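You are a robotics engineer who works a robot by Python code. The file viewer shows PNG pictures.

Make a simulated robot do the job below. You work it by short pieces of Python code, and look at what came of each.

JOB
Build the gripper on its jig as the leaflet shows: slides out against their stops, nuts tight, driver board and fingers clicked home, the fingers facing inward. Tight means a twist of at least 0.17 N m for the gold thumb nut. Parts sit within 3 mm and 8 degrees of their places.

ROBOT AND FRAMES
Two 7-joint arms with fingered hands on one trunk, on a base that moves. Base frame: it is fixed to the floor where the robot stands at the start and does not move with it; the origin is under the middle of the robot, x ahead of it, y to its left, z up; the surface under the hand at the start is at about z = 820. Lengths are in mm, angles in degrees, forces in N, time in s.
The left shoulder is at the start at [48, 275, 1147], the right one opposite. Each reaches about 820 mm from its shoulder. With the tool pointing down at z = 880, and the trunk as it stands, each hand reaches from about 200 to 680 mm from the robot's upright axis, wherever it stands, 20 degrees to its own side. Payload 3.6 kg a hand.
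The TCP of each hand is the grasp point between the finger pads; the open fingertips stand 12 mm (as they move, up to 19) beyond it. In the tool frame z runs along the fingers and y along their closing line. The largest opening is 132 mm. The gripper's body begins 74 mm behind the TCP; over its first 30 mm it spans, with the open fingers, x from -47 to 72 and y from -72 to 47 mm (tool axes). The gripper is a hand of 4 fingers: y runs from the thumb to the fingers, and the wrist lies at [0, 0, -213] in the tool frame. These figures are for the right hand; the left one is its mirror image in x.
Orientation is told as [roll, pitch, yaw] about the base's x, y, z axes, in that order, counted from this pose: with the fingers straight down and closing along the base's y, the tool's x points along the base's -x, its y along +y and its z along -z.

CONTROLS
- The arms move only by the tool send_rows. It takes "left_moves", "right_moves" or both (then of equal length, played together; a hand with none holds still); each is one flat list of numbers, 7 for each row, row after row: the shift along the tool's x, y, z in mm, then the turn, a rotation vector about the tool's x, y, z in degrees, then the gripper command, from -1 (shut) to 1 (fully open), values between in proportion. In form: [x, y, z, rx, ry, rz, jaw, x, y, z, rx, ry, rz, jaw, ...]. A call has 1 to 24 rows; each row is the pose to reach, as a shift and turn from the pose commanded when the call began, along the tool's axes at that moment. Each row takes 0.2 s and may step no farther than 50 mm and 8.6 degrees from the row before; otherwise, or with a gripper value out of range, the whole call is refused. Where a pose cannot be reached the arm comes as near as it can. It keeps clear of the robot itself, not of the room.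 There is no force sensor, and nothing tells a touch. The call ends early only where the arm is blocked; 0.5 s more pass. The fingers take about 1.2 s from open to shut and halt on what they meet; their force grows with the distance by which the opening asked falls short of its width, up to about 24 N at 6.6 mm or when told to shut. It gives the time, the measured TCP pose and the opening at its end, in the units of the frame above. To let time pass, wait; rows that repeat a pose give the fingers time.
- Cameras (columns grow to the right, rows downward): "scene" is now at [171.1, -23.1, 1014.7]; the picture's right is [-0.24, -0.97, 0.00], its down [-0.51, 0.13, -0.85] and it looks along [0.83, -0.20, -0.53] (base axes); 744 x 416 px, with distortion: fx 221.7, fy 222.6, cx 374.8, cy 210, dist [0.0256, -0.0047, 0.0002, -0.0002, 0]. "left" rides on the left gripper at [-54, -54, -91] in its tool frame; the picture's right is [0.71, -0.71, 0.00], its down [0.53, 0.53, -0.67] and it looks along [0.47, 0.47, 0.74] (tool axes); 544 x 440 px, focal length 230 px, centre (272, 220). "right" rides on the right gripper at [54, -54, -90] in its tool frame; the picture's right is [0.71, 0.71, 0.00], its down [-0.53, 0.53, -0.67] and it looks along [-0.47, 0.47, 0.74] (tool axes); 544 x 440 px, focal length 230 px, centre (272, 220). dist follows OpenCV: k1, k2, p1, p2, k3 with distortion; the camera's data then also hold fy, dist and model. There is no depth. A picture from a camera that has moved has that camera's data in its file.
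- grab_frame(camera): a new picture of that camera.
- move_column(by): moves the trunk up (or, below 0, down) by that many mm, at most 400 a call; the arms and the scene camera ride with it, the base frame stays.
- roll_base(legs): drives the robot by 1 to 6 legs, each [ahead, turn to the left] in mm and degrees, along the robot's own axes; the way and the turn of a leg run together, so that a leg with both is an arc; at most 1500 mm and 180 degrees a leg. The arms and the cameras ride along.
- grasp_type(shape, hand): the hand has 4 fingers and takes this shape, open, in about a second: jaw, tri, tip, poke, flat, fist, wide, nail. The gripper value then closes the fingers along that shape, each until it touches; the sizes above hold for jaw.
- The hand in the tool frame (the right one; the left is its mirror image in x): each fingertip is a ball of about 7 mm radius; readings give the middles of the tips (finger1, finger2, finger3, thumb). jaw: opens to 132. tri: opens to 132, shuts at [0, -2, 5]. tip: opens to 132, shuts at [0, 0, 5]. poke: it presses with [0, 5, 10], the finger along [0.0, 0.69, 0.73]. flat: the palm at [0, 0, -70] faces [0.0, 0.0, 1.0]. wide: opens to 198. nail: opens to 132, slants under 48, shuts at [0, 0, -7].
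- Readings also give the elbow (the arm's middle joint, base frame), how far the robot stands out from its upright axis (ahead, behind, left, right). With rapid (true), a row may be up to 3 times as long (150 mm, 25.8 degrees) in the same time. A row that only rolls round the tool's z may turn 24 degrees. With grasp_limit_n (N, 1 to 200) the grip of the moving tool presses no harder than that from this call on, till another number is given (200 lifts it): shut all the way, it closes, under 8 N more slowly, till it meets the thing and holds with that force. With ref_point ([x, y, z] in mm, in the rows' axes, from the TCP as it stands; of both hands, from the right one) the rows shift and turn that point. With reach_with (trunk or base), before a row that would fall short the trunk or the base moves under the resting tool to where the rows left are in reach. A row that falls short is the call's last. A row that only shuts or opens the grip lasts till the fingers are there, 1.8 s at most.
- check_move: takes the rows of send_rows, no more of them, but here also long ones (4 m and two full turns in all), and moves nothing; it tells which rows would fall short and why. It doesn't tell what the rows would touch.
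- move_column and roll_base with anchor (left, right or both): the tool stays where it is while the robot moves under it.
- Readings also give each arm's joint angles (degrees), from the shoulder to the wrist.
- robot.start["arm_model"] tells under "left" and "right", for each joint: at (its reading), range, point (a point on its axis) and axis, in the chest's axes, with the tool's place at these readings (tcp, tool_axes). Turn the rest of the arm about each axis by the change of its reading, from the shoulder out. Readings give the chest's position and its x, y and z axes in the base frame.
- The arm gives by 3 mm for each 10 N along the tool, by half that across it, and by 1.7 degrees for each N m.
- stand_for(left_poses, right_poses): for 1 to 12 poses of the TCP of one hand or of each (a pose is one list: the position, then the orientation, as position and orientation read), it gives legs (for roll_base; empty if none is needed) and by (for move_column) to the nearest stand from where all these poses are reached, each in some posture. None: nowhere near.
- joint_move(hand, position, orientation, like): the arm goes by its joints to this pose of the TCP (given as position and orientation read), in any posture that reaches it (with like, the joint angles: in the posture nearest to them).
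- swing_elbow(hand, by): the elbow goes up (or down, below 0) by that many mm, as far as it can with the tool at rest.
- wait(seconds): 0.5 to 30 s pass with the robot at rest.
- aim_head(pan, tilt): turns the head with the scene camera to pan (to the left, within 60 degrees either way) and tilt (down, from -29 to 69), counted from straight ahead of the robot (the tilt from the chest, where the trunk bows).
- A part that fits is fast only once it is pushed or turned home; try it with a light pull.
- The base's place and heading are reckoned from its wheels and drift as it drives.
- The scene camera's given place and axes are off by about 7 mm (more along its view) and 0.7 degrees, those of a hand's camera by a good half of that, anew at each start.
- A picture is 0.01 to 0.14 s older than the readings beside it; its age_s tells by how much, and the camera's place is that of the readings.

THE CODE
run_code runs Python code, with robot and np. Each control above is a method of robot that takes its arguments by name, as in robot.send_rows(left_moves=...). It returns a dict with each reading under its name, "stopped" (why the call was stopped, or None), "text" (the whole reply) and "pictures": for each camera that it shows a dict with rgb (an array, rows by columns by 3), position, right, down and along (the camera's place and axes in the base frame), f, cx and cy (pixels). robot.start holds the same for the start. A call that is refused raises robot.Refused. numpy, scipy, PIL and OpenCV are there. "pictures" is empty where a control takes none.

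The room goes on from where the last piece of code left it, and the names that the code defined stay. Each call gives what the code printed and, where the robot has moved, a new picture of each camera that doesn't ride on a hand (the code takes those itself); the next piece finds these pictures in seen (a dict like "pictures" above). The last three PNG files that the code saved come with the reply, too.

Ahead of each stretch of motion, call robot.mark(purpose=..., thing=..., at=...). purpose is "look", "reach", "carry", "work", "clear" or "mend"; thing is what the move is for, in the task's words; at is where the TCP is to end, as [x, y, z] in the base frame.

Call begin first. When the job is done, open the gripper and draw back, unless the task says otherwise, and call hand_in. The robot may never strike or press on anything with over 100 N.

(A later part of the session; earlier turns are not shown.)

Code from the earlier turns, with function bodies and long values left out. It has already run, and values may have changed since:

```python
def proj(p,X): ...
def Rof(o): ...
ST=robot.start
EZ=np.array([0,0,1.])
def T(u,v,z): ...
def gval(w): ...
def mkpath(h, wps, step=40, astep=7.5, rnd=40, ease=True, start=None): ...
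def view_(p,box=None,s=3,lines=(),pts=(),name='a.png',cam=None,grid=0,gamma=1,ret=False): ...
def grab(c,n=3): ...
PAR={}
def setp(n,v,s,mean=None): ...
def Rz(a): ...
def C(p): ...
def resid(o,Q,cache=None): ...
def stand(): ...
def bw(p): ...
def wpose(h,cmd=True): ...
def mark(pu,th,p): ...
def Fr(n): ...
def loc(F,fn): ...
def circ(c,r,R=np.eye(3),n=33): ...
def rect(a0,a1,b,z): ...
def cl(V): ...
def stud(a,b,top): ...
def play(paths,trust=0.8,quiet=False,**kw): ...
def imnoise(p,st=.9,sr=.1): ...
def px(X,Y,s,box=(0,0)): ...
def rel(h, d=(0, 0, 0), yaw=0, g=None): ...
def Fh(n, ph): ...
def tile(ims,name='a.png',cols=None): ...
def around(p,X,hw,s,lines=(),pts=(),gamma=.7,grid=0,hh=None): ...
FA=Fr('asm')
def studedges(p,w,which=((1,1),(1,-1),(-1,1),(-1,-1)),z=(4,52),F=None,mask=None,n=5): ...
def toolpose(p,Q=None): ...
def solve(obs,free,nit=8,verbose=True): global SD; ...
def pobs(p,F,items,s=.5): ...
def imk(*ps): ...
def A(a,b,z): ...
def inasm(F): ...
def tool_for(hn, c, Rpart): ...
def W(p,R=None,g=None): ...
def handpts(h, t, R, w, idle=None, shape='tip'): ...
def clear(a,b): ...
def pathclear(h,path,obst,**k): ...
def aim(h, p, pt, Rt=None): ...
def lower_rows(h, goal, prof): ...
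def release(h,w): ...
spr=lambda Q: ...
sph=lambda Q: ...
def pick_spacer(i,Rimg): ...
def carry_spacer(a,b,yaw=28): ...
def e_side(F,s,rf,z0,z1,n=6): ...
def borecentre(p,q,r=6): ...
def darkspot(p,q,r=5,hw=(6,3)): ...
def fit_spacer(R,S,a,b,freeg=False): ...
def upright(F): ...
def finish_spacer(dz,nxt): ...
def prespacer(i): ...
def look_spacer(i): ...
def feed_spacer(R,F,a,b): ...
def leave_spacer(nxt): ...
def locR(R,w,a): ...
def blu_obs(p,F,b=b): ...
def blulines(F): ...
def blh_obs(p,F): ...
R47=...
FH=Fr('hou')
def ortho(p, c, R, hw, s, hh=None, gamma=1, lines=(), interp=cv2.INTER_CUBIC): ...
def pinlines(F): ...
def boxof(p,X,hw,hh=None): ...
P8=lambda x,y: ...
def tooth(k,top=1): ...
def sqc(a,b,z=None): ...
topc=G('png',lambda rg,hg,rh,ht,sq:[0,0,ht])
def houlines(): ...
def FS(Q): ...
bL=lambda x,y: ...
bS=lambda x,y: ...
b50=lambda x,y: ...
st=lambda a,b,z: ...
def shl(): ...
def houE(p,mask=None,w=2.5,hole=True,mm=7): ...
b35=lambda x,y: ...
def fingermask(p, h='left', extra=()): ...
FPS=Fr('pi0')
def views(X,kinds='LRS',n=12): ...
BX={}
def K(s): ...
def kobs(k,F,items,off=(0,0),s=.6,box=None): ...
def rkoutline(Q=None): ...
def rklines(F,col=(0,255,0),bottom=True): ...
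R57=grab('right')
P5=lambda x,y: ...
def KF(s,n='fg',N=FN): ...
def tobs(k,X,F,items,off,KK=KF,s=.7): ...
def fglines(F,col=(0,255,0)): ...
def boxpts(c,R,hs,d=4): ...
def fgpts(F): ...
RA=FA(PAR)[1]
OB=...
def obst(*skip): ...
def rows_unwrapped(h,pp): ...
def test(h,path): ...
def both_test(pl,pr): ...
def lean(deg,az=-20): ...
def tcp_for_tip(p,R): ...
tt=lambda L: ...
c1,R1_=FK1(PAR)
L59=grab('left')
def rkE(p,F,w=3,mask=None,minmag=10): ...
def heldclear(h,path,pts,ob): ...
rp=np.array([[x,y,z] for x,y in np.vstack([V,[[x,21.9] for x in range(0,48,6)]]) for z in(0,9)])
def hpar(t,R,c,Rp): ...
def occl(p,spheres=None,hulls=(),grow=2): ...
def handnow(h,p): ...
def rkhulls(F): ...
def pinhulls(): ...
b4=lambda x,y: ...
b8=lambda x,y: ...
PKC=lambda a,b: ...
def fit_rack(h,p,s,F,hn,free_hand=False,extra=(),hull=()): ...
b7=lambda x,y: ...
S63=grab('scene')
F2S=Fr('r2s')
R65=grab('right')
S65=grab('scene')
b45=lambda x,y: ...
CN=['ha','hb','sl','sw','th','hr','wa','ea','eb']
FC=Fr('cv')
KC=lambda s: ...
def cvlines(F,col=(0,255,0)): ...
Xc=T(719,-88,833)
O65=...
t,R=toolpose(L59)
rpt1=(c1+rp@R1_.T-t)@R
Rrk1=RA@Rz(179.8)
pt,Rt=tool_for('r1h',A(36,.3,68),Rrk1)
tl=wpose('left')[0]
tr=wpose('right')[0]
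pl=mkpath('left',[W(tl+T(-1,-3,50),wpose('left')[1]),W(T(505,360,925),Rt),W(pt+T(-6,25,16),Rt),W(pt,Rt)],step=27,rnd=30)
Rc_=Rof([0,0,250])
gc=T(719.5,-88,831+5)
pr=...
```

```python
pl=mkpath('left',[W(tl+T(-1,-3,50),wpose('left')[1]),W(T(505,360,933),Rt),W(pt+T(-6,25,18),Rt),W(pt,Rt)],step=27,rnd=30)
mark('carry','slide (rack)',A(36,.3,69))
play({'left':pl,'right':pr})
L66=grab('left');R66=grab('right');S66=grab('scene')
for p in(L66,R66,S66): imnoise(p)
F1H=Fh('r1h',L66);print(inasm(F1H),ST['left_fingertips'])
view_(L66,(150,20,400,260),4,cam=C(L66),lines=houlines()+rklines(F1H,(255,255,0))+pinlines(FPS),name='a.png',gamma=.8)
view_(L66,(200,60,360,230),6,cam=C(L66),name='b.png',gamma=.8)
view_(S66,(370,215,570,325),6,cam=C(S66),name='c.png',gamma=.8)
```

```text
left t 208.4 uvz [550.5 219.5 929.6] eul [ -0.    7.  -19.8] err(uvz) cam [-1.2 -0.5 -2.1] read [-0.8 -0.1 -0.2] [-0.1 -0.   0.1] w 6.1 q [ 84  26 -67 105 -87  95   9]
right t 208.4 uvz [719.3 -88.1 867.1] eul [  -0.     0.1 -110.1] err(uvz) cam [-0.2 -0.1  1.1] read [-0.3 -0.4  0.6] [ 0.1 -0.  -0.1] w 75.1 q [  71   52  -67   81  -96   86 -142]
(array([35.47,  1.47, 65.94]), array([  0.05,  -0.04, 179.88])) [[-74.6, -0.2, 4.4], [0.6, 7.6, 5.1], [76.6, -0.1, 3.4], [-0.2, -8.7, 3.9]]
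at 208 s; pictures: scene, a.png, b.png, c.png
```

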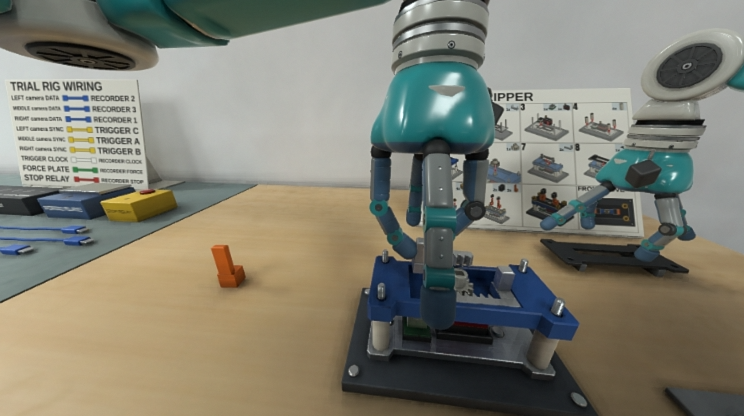

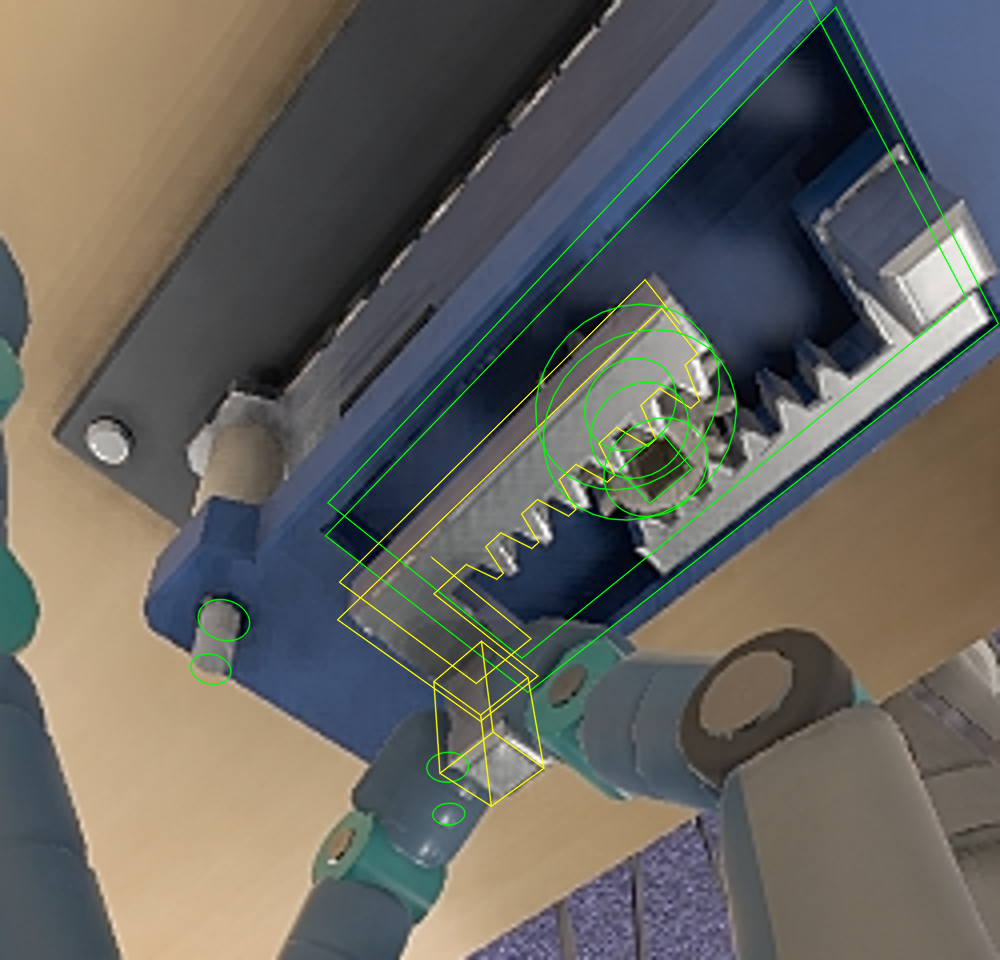

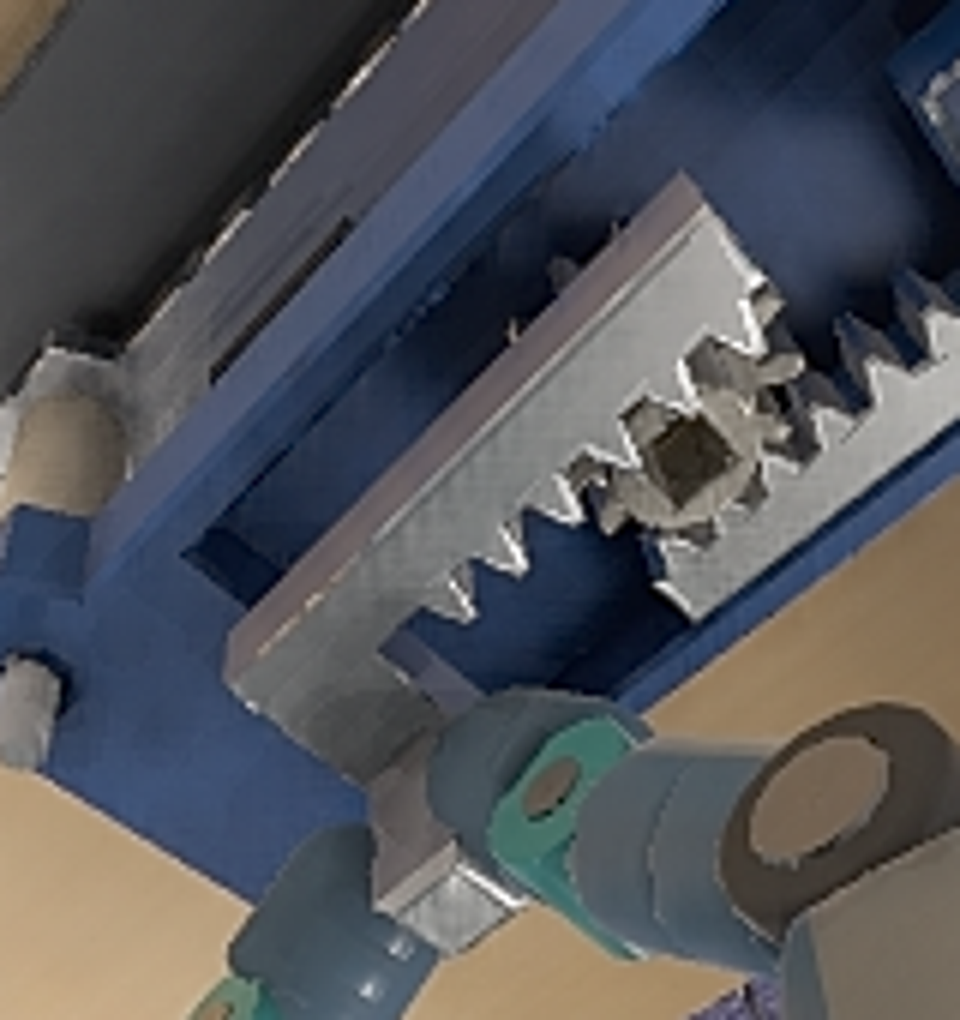

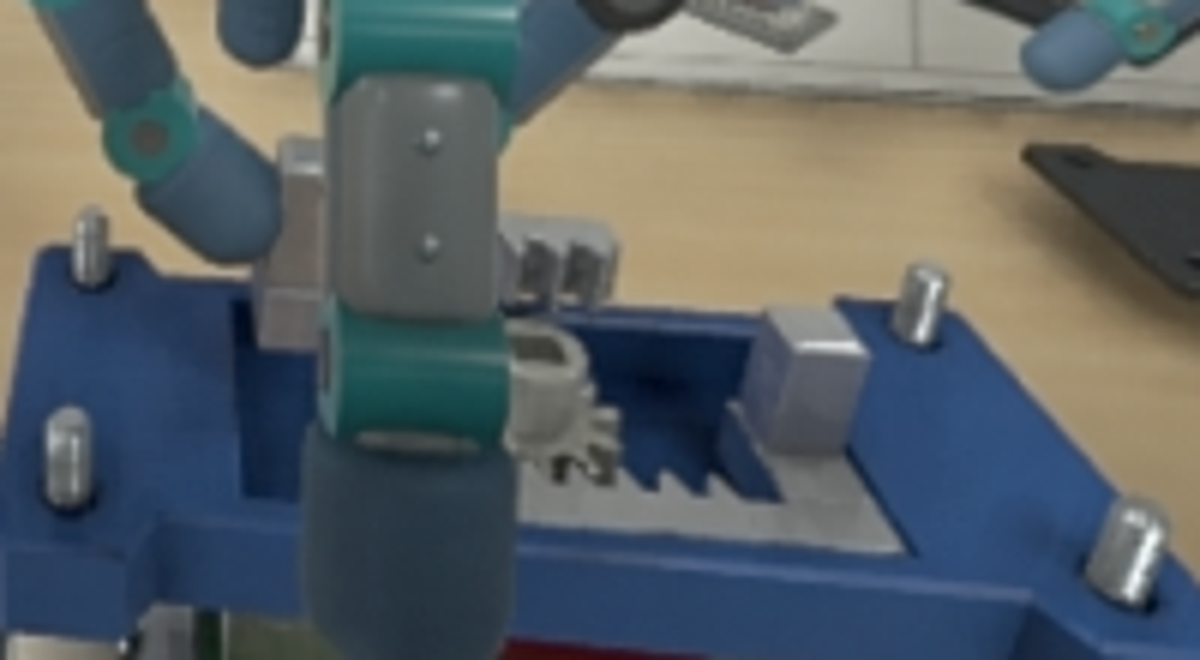

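```python
BX['L66']=((200,60),6);BX['S66']=((370,215),6);b6=lambda x,y:px(x,y,6,(200,60));b4=lambda x,y:px(x,y,4,(150,20));bs=lambda x,y:px(x,y,6,(370,215))
O1=kobs('L66',F1H,[('-a0,yb,h',226,682),('-a0,yb,0',227,637),('xe,yb,h',705,203),('xe,yb,0',682,170),('xe,yr,h',766,280),('a1,yr,h',376,650),('-p,p,H-1.5',375,908),('p,p,H-1.5',452,842),('p,-p,H-1.5',528,903)]+tt([(472,620),(524,570),(578,522),(637,467),(696,411),(761,352)]),s=.5)
O1+=kobs('S66',F1H,[('-a0,-ay,0',257,350),('-a0,-ay,h',256,288),('-p,-p,H-1.5',279,177),('xe,yb,h',611,222),('xe,yr,h',618,243),('t0+5*pi,yt,h',600,262),('t0+4*pi,yt,h',554,258)],s=.6)
O1p=pobs(L66,FH,[(PKC(1,-1),b6(180,553)),(PKC(-1,-1),b4(838,8))],.6)+pobs(L66,FPS,[(topc,b6(688,459))],.4)+pobs(L66,FA,[(stud(1,-1,1),b6(18,748))],.6)+kobs('L66',F2S,[('xe,yb,h',693,624)])+pobs(L66,F2S,[(K('0,0,H'),b4(942,272))],.6)
O1p+=pobs(S66,FH,[(PKC(1,-1),bs(230,297)),(PKC(1,1),bs(242,497)),(PKC(-1,1),bs(918,556))],.5)+kobs('S66',F2S,[('0,0,H',818,325)])
setp('pi0',PAR['pi0'],[.3,.3,.2,1]);setp('r2s',PAR['r2s'],[.4,.4,.2,.5])
solve(O1+O1p,['r1h']+imk(L66,S66),verbose=False);print(inasm(F1H))
HS=handnow('left',L66)
for it in range(2):
    hl=rkhulls(F1H)+pinhulls()+rkhulls(F2S)[2:];mL=occl(L66,HS[:-5],hl,3);mS=occl(S66,HS,hl,2)
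    E1=houE(L66,mL,1.8,False)+houE(S66,mS,1.8,False)+studedges(S66,2,z=(56,64),n=3,mask=mS)
    solve(O1+O1p+E1+O65,['r1h','hou','pi0','r2s']+imk(L66,S66,R65),verbose=it==1)
print([np.round(resid(x,PAR),1).tolist() for x in O1+O1p]);print('rack',inasm(F1H),'hou',inasm(FH),'pin',inasm(FPS),'r2',inasm(F2S),[PAR[k].round(2) for k in imk(L66,S66)])
view_(L66,(150,20,400,260),4,cam=C(L66),lines=houlines()+rklines(F1H,(255,255,0))+rklines(F2S,(255,0,255),False),name='a.png',gamma=.8)
```

```text
(array([34.55,  2.84, 67.34]), array([  -3.03,    1.49, -179.61]))
r1h [ -1.68  -1.11  22.85 -89.56   1.39  -3.89] +- [0.23 0.14 0.31 0.26 0.39 0.67]
hou [581.33 -15.79 892.78  69.81   0.16   0.16] +- [0.18 0.18 0.17 0.15 0.1  0.1 ]
pi0 [581.67 -15.65 883.13 249.32] +- [0.18 0.18 0.17 0.35]
r2s [568.59 -49.98 883.46  69.31] +- [0.2  0.19 0.17 0.22]
[[-0.4, 0.9], [0.2, -0.2], [0.5, 0.4], [0.3, 0.1], [-0.5, -0.8], [-1.2, -0.4], [-0.1, -0.5], [0.4, -0.4], [0.7, -0.8], [-0.6, 0.1], [-0.5, 0.4], [-0.2, -0.0], [-0.3, 0.3], [0.0, 0.3], [-0.0, 0.3], [0.4, -0.6], [1.5, 0.6], [0.7, 0.2], [-1.3, 0.1], [-0.1, 0.4], [0.6, -0.5], [1.0, -0.4], [1.4, 0.2], [0.3, -3.1], [-0.2, -0.3], [-0.2, 1.7], [0.1, -0.7], [0.3, -0.4], [-0.3, 0.1], [-0.3, 0.1], [-0.8, 0.1], [-0.9, 0.0]]
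rack (array([34.58,  3.06, 67.56]), array([  -3.16,    1.41, -179.53])) hou (array([-0.42,  0.46, 53.63]), array([ 0.2 , -0.1 , -0.24])) pin (array([-0.17,  0.19, 43.97]), array([  0.  ,   0.  , 179.27])) r2 (array([-36.9 ,   0.77,  44.31]), array([ 0.  ,  0.  , -0.74])) [array([-0.05,  0.66, -0.02,  0.02,  0.02,  0.02]), array([-0.18,  0.06,  0.37, -0.02, -0.01,  0.03])]
at 208 s; pictures: a.png
```

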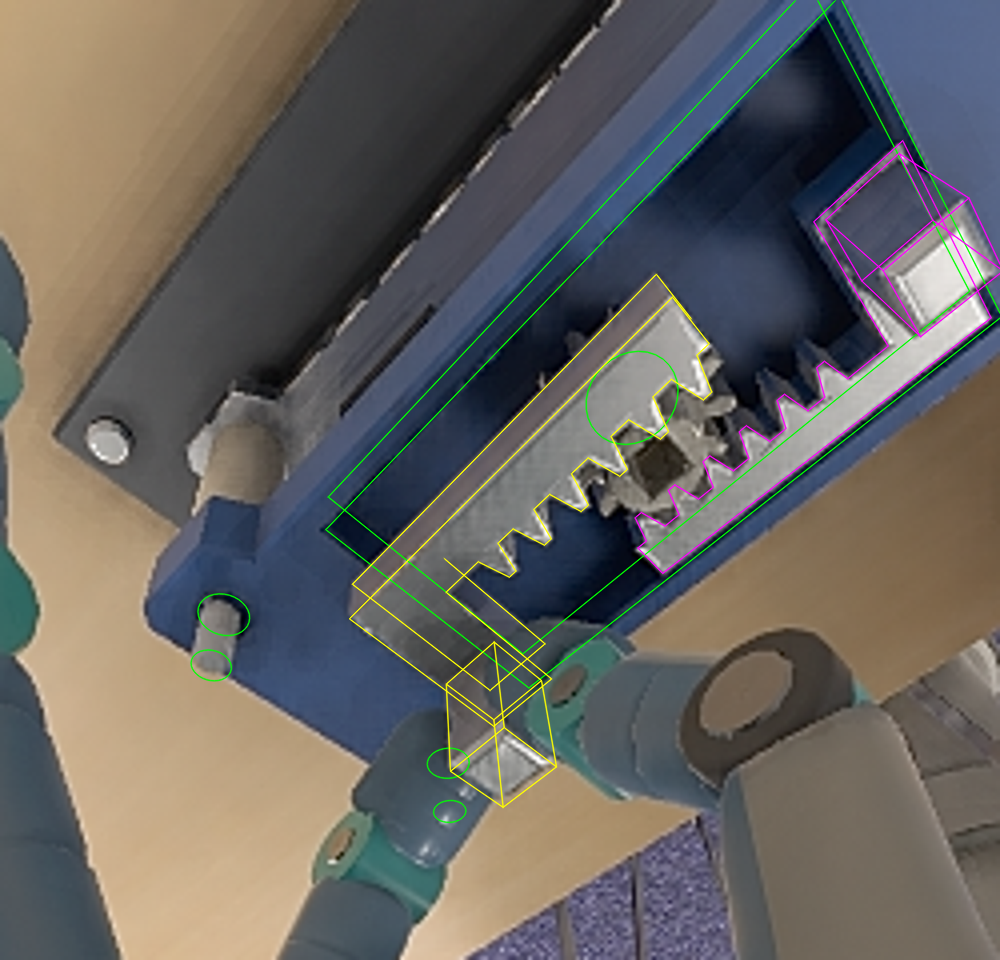

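```python
pt,Rt=tool_for('r1h',A(35.65,.25,56.6),Rrk1)
goal=aim('left',L66,pt,Rt)
play({'left':lower_rows('left',goal,[(.8,8),(1,2.5),(1,0)])},trust=0)
L67=grab('left');S67=grab('scene')
for p in(L67,S67): imnoise(p)
F1B=Fh('r1h',L67);print(inasm(F1B))
view_(L67,(180,0,420,240),4.5,cam=C(L67),name='a.png',gamma=.8)
view_(S67,(370,215,570,325),6,cam=C(S67),name='c.png',gamma=.8)
view_(L67,(180,0,420,240),3,cam=C(L67),lines=houlines()+rklines(F1B,(255,255,0))+rklines(F2S,(255,0,255),False),name='b.png',gamma=.8)
```

```text
left t 209.4 uvz [553.1 221.7 920.6] eul [ -1.2   3.8 -20.8] err(uvz) cam [0.2 0.2 0.5] read [ 0.1 -0.5  1.1] [ 0.1 -0.2 -0.1] w 6.1 q [ 83  27 -68 107 -91  93  10]
(array([35.67, -1.13, 58.58]), array([  0.11,   0.16, 179.58]))
at 209 s; pictures: scene, a.png, c.png, b.png
```

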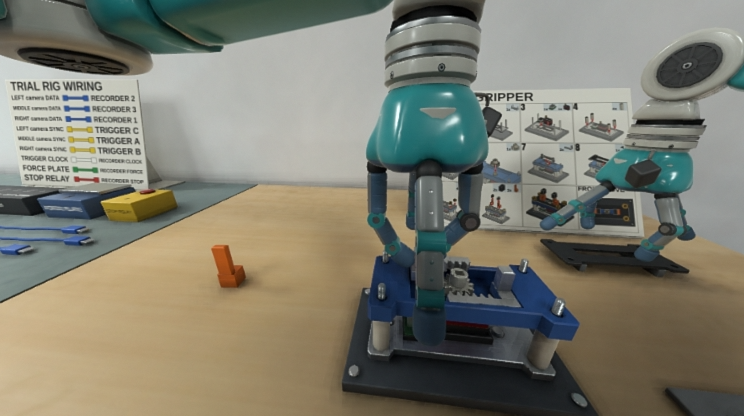

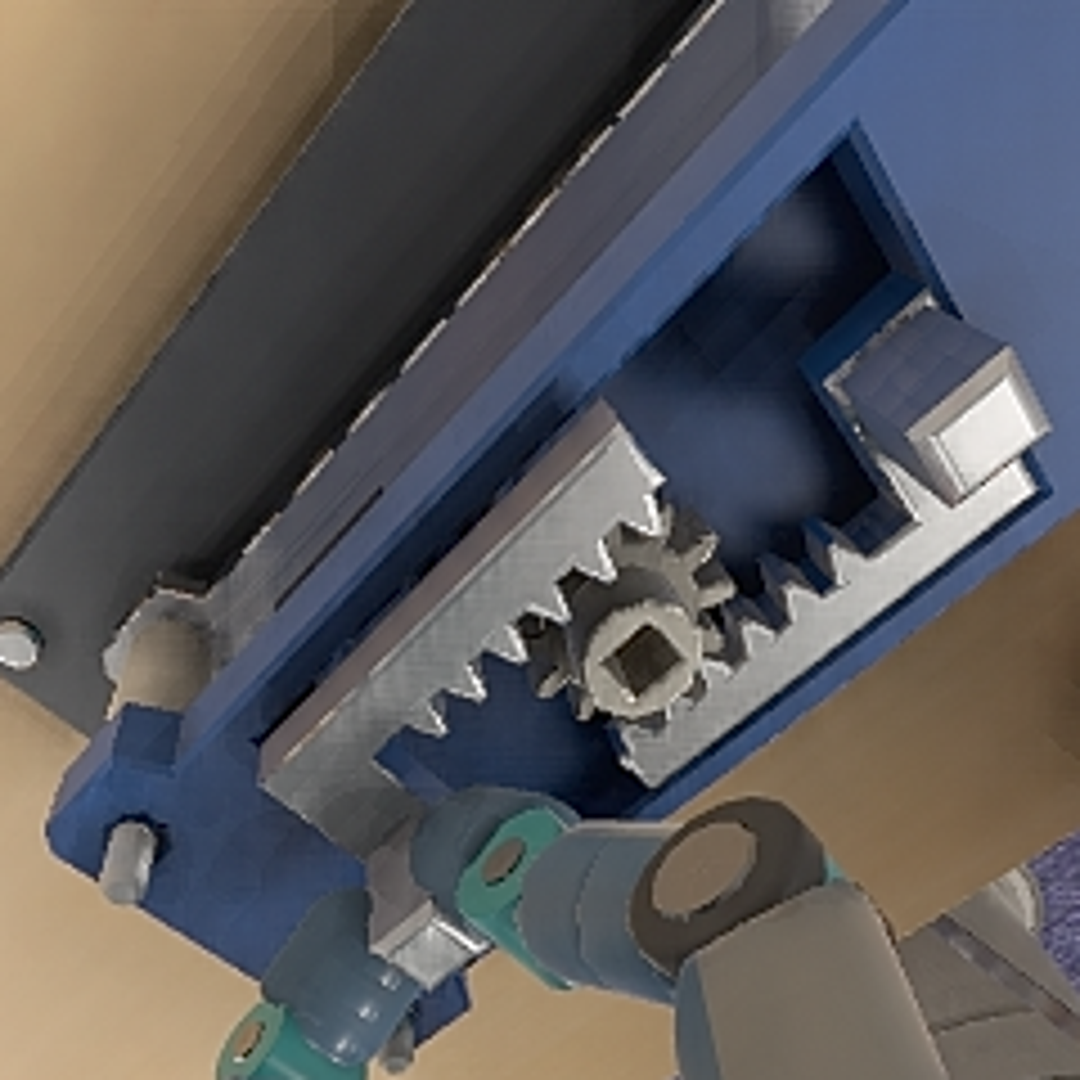

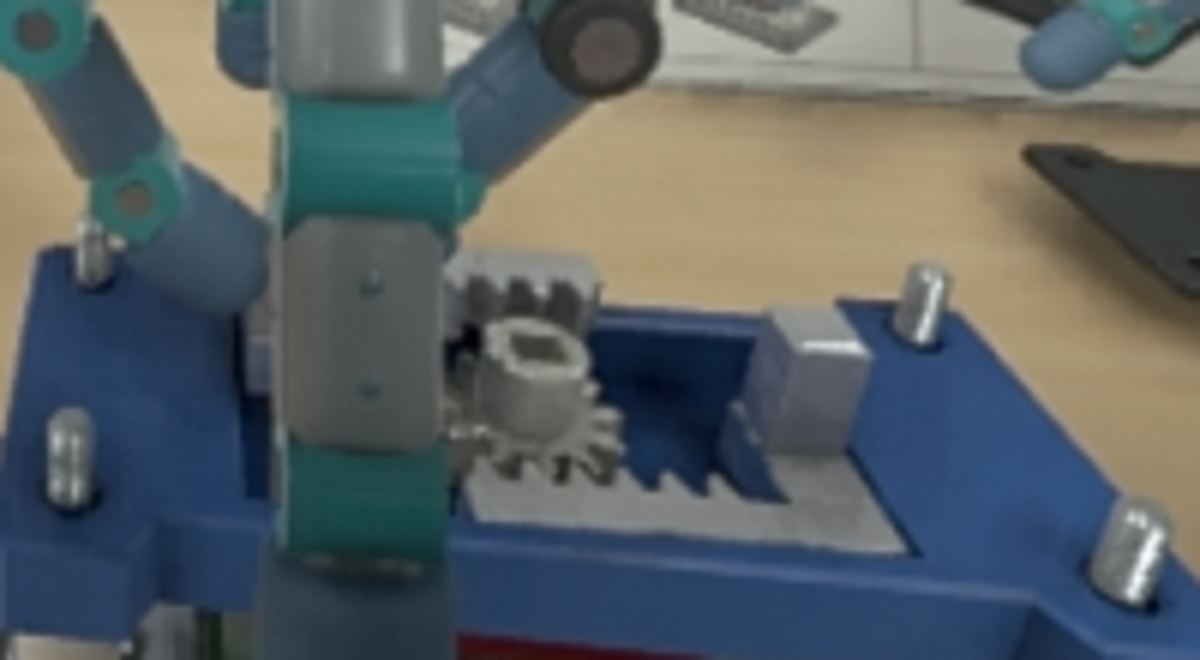

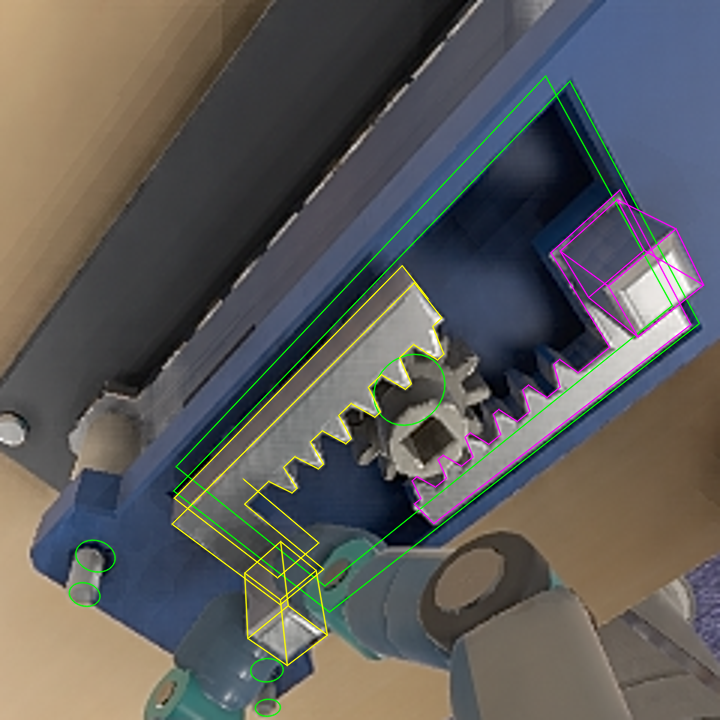

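```python
BX['L67']=((180,0),4.5);BX['S67']=((370,215),6);b45=lambda x,y:px(x,y,4.5,(180,0))
O7=pobs(L67,FH,[(PKC(-1,-1),b45(856,118)),(PKC(-1,1),b45(1056,490)),(PKC(1,-1),b45(251,741))],.6)+pobs(L67,FPS,[(topc,b45(645,660))],.4)+pobs(L67,FA,[(stud(1,-1,1),b45(120,884)),(stud(1,1,1),b45(398,1062))],.6)+kobs('L67',F2S,[('xe,yb,h',649,788),('0,0,H',987,433)])
O7+=kobs('L67',F1B,[('-a0,yb,h',259,781),('xe,yb,h',620,420),('xe,yb,0',603,396),('t0+5*pi,yt,h',661,533),('t0,yt,h',443,734)],s=.5)
O7+=kobs('S67',F1B,[('xe,yb,h',592,256),('xe,yr,h',600,283),('-a0,-ay,0',248,393),('-a0,-ay,h',246,337)],s=.6)+pobs(S67,FH,[(PKC(1,1),bs(244,497)),(PKC(-1,1),bs(919,556))],.5)+kobs('S67',F2S,[('0,0,H',819,325)])+pobs(S67,FPS,[(topc,bs(537,348))],.5)
solve(O7,imk(L67,S67),verbose=False);print(inasm(F1B))
HS=handnow('left',L67);hl=rkhulls(F1B)+pinhulls()+rkhulls(F2S)[2:];mL=occl(L67,HS[:-5],hl,3);mS=occl(S67,HS,hl,2)
E7=houE(L67,mL,1.8,False)+houE(S67,mS,1.8,False)+studedges(S67,2,z=(56,64),n=3,mask=mS)
solve(O1+O1p+E1+O65+O7+E7,['r1h','hou','pi0','r2s']+imk(L66,S66,R65,L67,S67),verbose=False)
print([np.round(resid(x,PAR),1).tolist() for x in O7]);print('rack',inasm(F1B),'hou',inasm(FH),'pin',inasm(FPS),'r2',inasm(F2S),[PAR[k].round(2) for k in imk(L67,S67)])
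```

```text
(array([35.58, -0.56, 57.31]), array([  0.1 ,   0.19, 179.62]))
[[-0.1, -0.2], [-1.4, -1.1], [1.1, -1.1], [-0.1, -0.1], [0.3, 2.1], [-0.0, 0.3], [-0.0, -0.2], [-0.2, -0.9], [-0.1, 0.7], [0.2, 0.6], [0.0, 0.4], [-0.1, 0.3], [-0.3, 0.1], [-0.9, -0.0], [-0.1, -0.4], [-0.2, -0.7], [0.9, 0.2], [-0.4, 0.1], [-0.6, 0.2], [-0.6, 0.0], [-0.3, 0.2]]
rack (array([35.51, -0.4 , 57.57]), array([ -0.27,   0.16, 179.69])) hou (array([-0.49,  0.46, 53.59]), array([ 0.18, -0.1 , -0.32])) pin (array([-0.23,  0.3 , 44.01]), array([  0.  ,   0.  , 179.27])) r2 (array([-36.95,   0.95,  44.39]), array([ 0. ,  0. , -0.8])) [array([-0.46,  0.04, -0.87,  0.05,  0.03,  0.07]), array([ 0.07,  0.21,  0.23, -0.02, -0.02,  0.03])]
at 209 s; pictures: none, as the robot has not moved
```

```python
c,R=F1B(PAR);t,Rt=toolpose(L67)
goal=aim('left',L67,t+(A(35.6,.3,43.4)-c),None)
play({'left':lower_rows('left',goal,[(1,12.5),(1,9.5),(1,6),(1,3),(1,0)])},trust=0)
L68=grab('left');S68=grab('scene')
for p in(L68,S68): imnoise(p)
F1C=Fh('r1h',L68);print(inasm(F1C),ST['left_fingertips'])
view_(L68,(180,0,440,240),4.5,cam=C(L68),name='a.png',gamma=.8)
view_(S68,(370,215,570,325),6,cam=C(S68),name='c.png',gamma=.8)
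```

```text
left t 210.8 uvz [553.8 221.5 907.4] eul [ -1.3   3.9 -20.9] err(uvz) cam [ 1.6 -0.   1.4] read [ 1.4 -0.3  1.3] [ 0.   0.  -0.2] w 5.8 q [ 82  27 -70 107 -93  92   9]
(array([35.44, -1.7 , 45.1 ]), array([ -0.35,   0.02, 179.62])) [[-74.6, -0.2, 4.4], [-0.3, 5.3, 3.8], [76.6, -0.1, 3.4], [-0.6, -6.7, 3.0]]
at 211 s; pictures: scene, a.png, c.png
```

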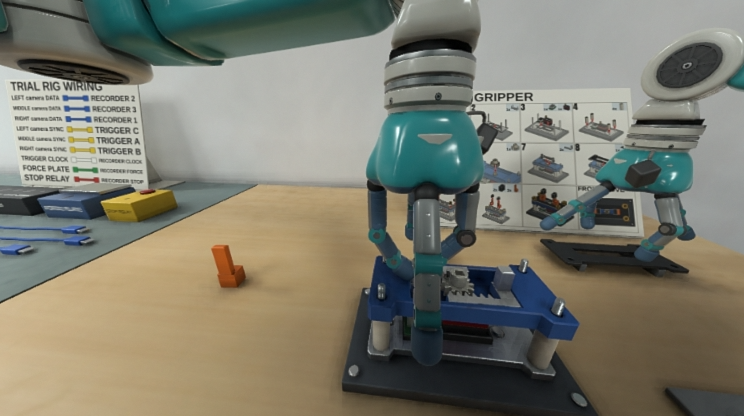

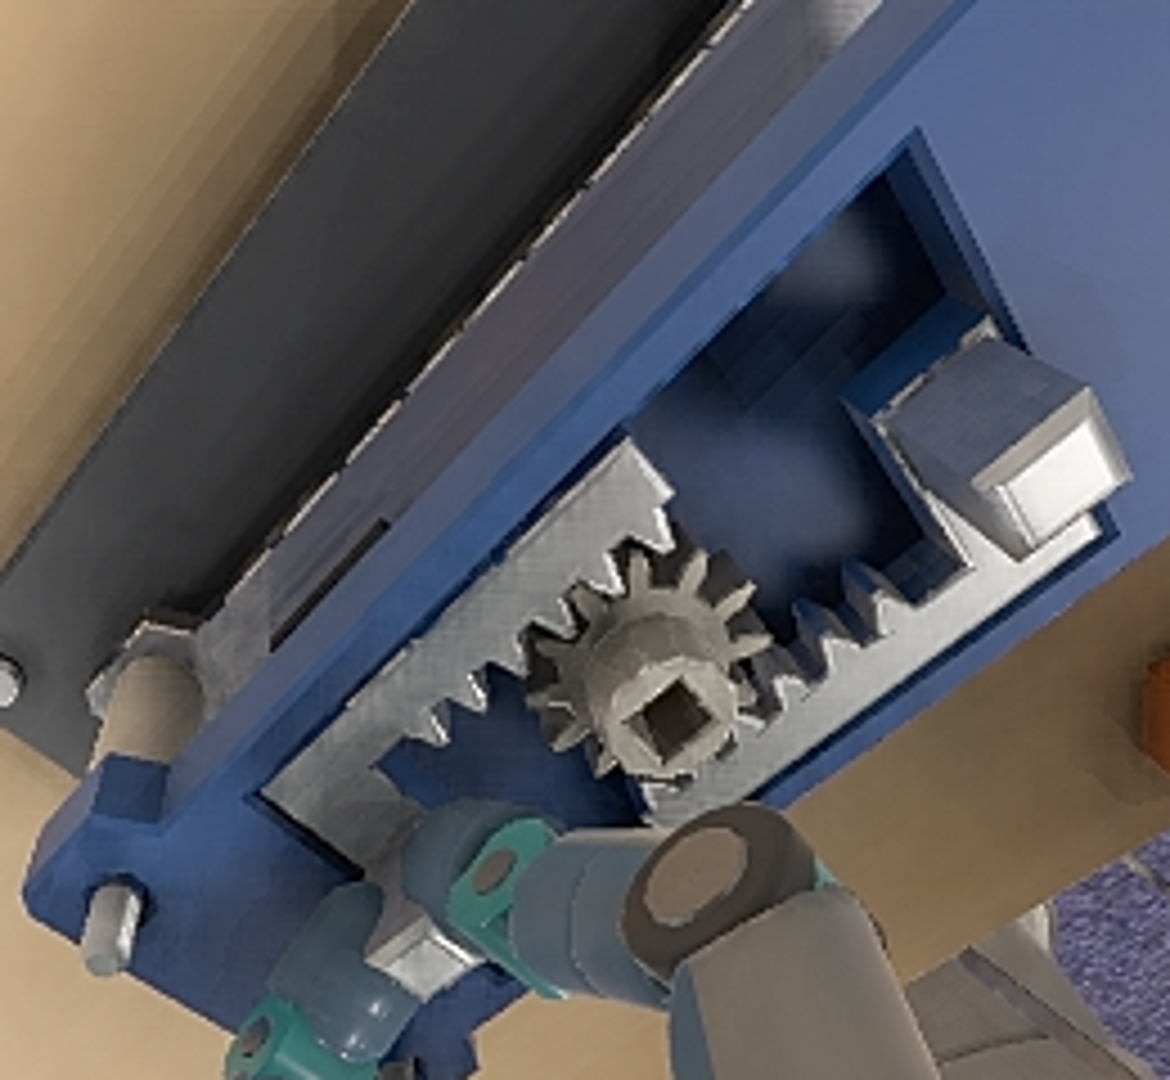

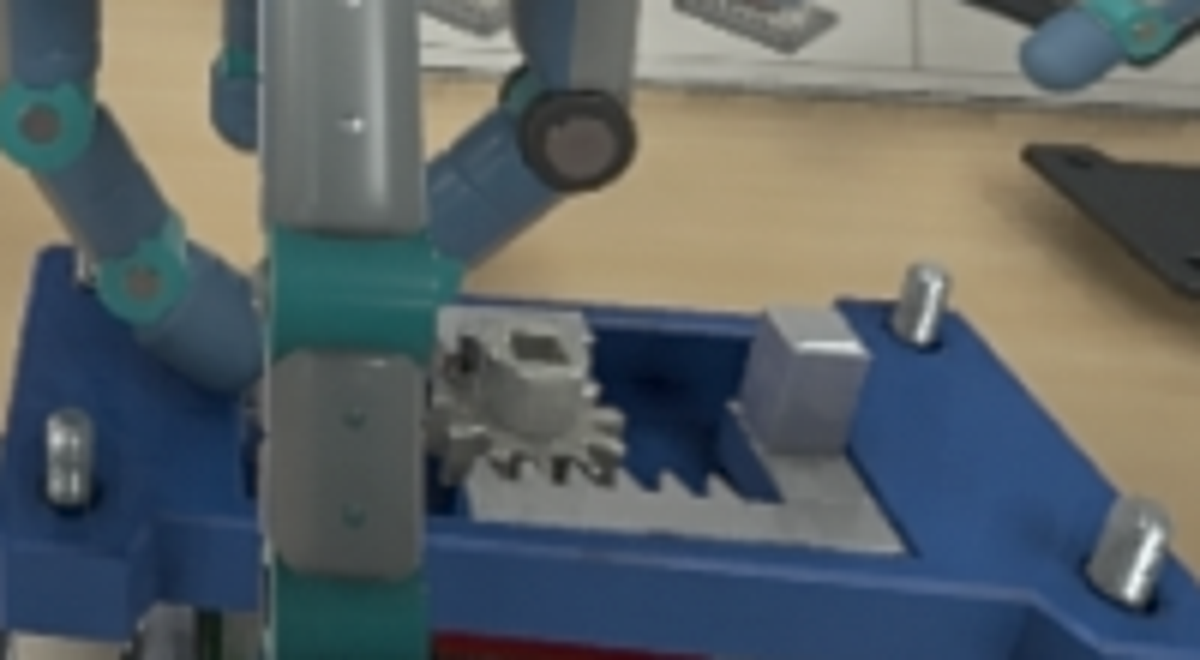

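```python
mark('work','slide (rack) against its stop',A(37.2,.3,67))
play({'left':[rel('left',1.0*RA[:,0]),rel('left',1.9*RA[:,0])]},trust=0)
L69=grab('left');imnoise(L69)
mark('clear','slide (rack)',A(37,0,110))
release('left',20)
L70=grab('left');S70=grab('scene')
for p in(L70,S70): imnoise(p)
print(ST['left_fingertips'])
tile([view_(L69,(200,60,440,240),3.6,ret=True,gamma=.8),view_(L70,(200,60,440,240),3.6,ret=True,gamma=.8)],'a.png')
view_(S70,(370,215,570,325),6,cam=C(S70),name='c.png',gamma=.8)
```

```text
left t 211.7 uvz [553.2 224.8 907.2] eul [ -1.3   3.9 -20.8] err(uvz) cam [1.  1.3 1.2] read [1.1 1.5 1.9] [ 0.1 -0.1 -0.1] w 5.8 q [ 82  27 -70 108 -93  92  10]
opened to 21.3 t 213.8
[[-96.0, -0.2, -8.9], [-0.9, 17.6, 4.5], [96.5, -0.1, -9.4], [0.3, -16.5, 4.2]]
at 214 s; pictures: scene, a.png, c.png
```

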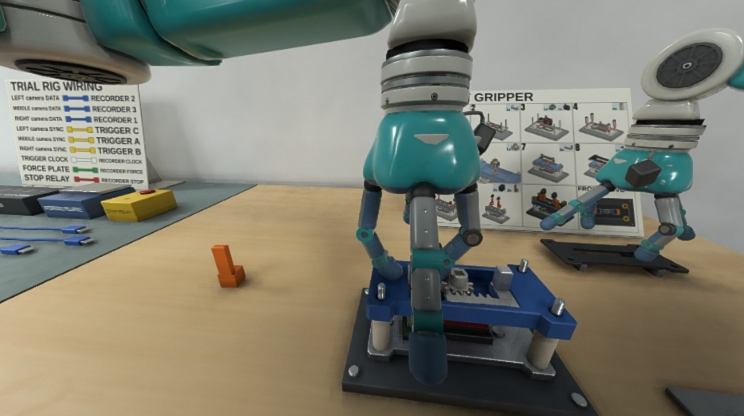

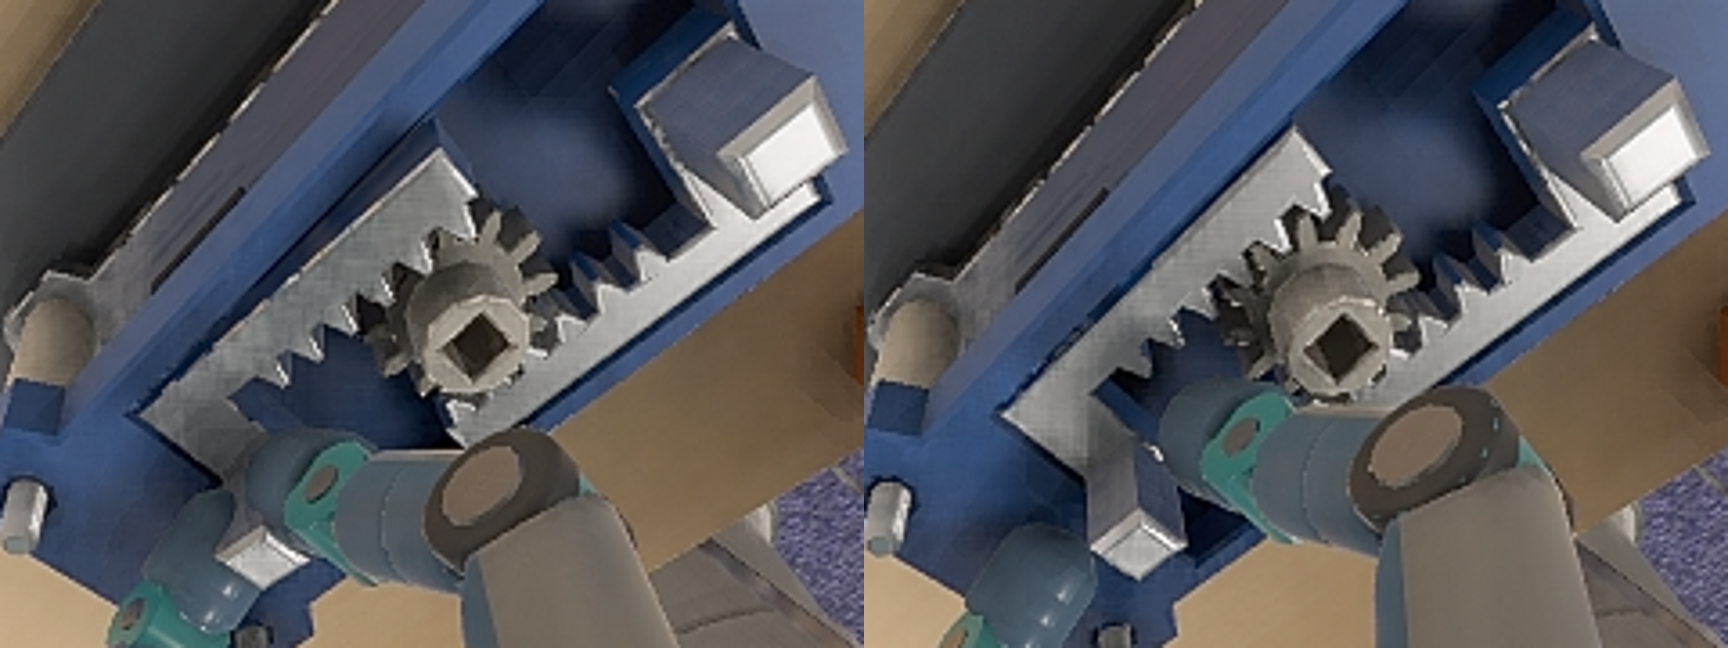

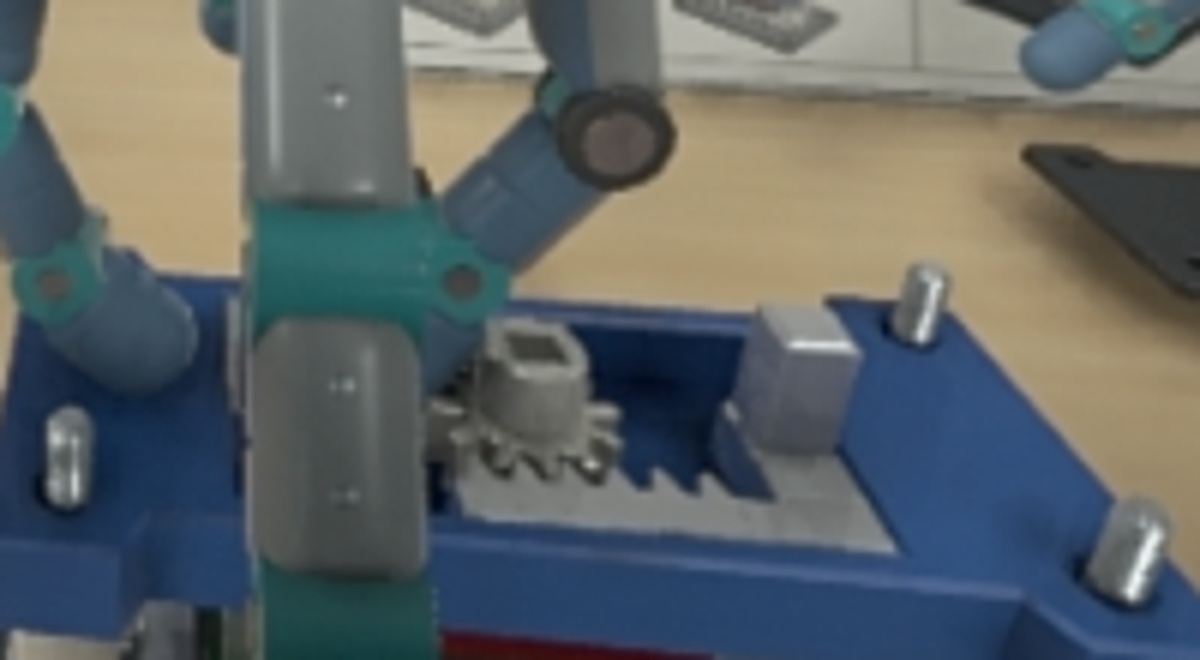

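```python
view_(L70,(290,95,385,185),11,name='a.png',gamma=.7,grid=10)
view_(L70,(200,60,440,240),5,name='b.png',gamma=.8)
view_(S70,(430,255,490,305),16,name='c.png',gamma=.7)
```

```text
at 214 s; pictures: a.png, b.png, c.png
```

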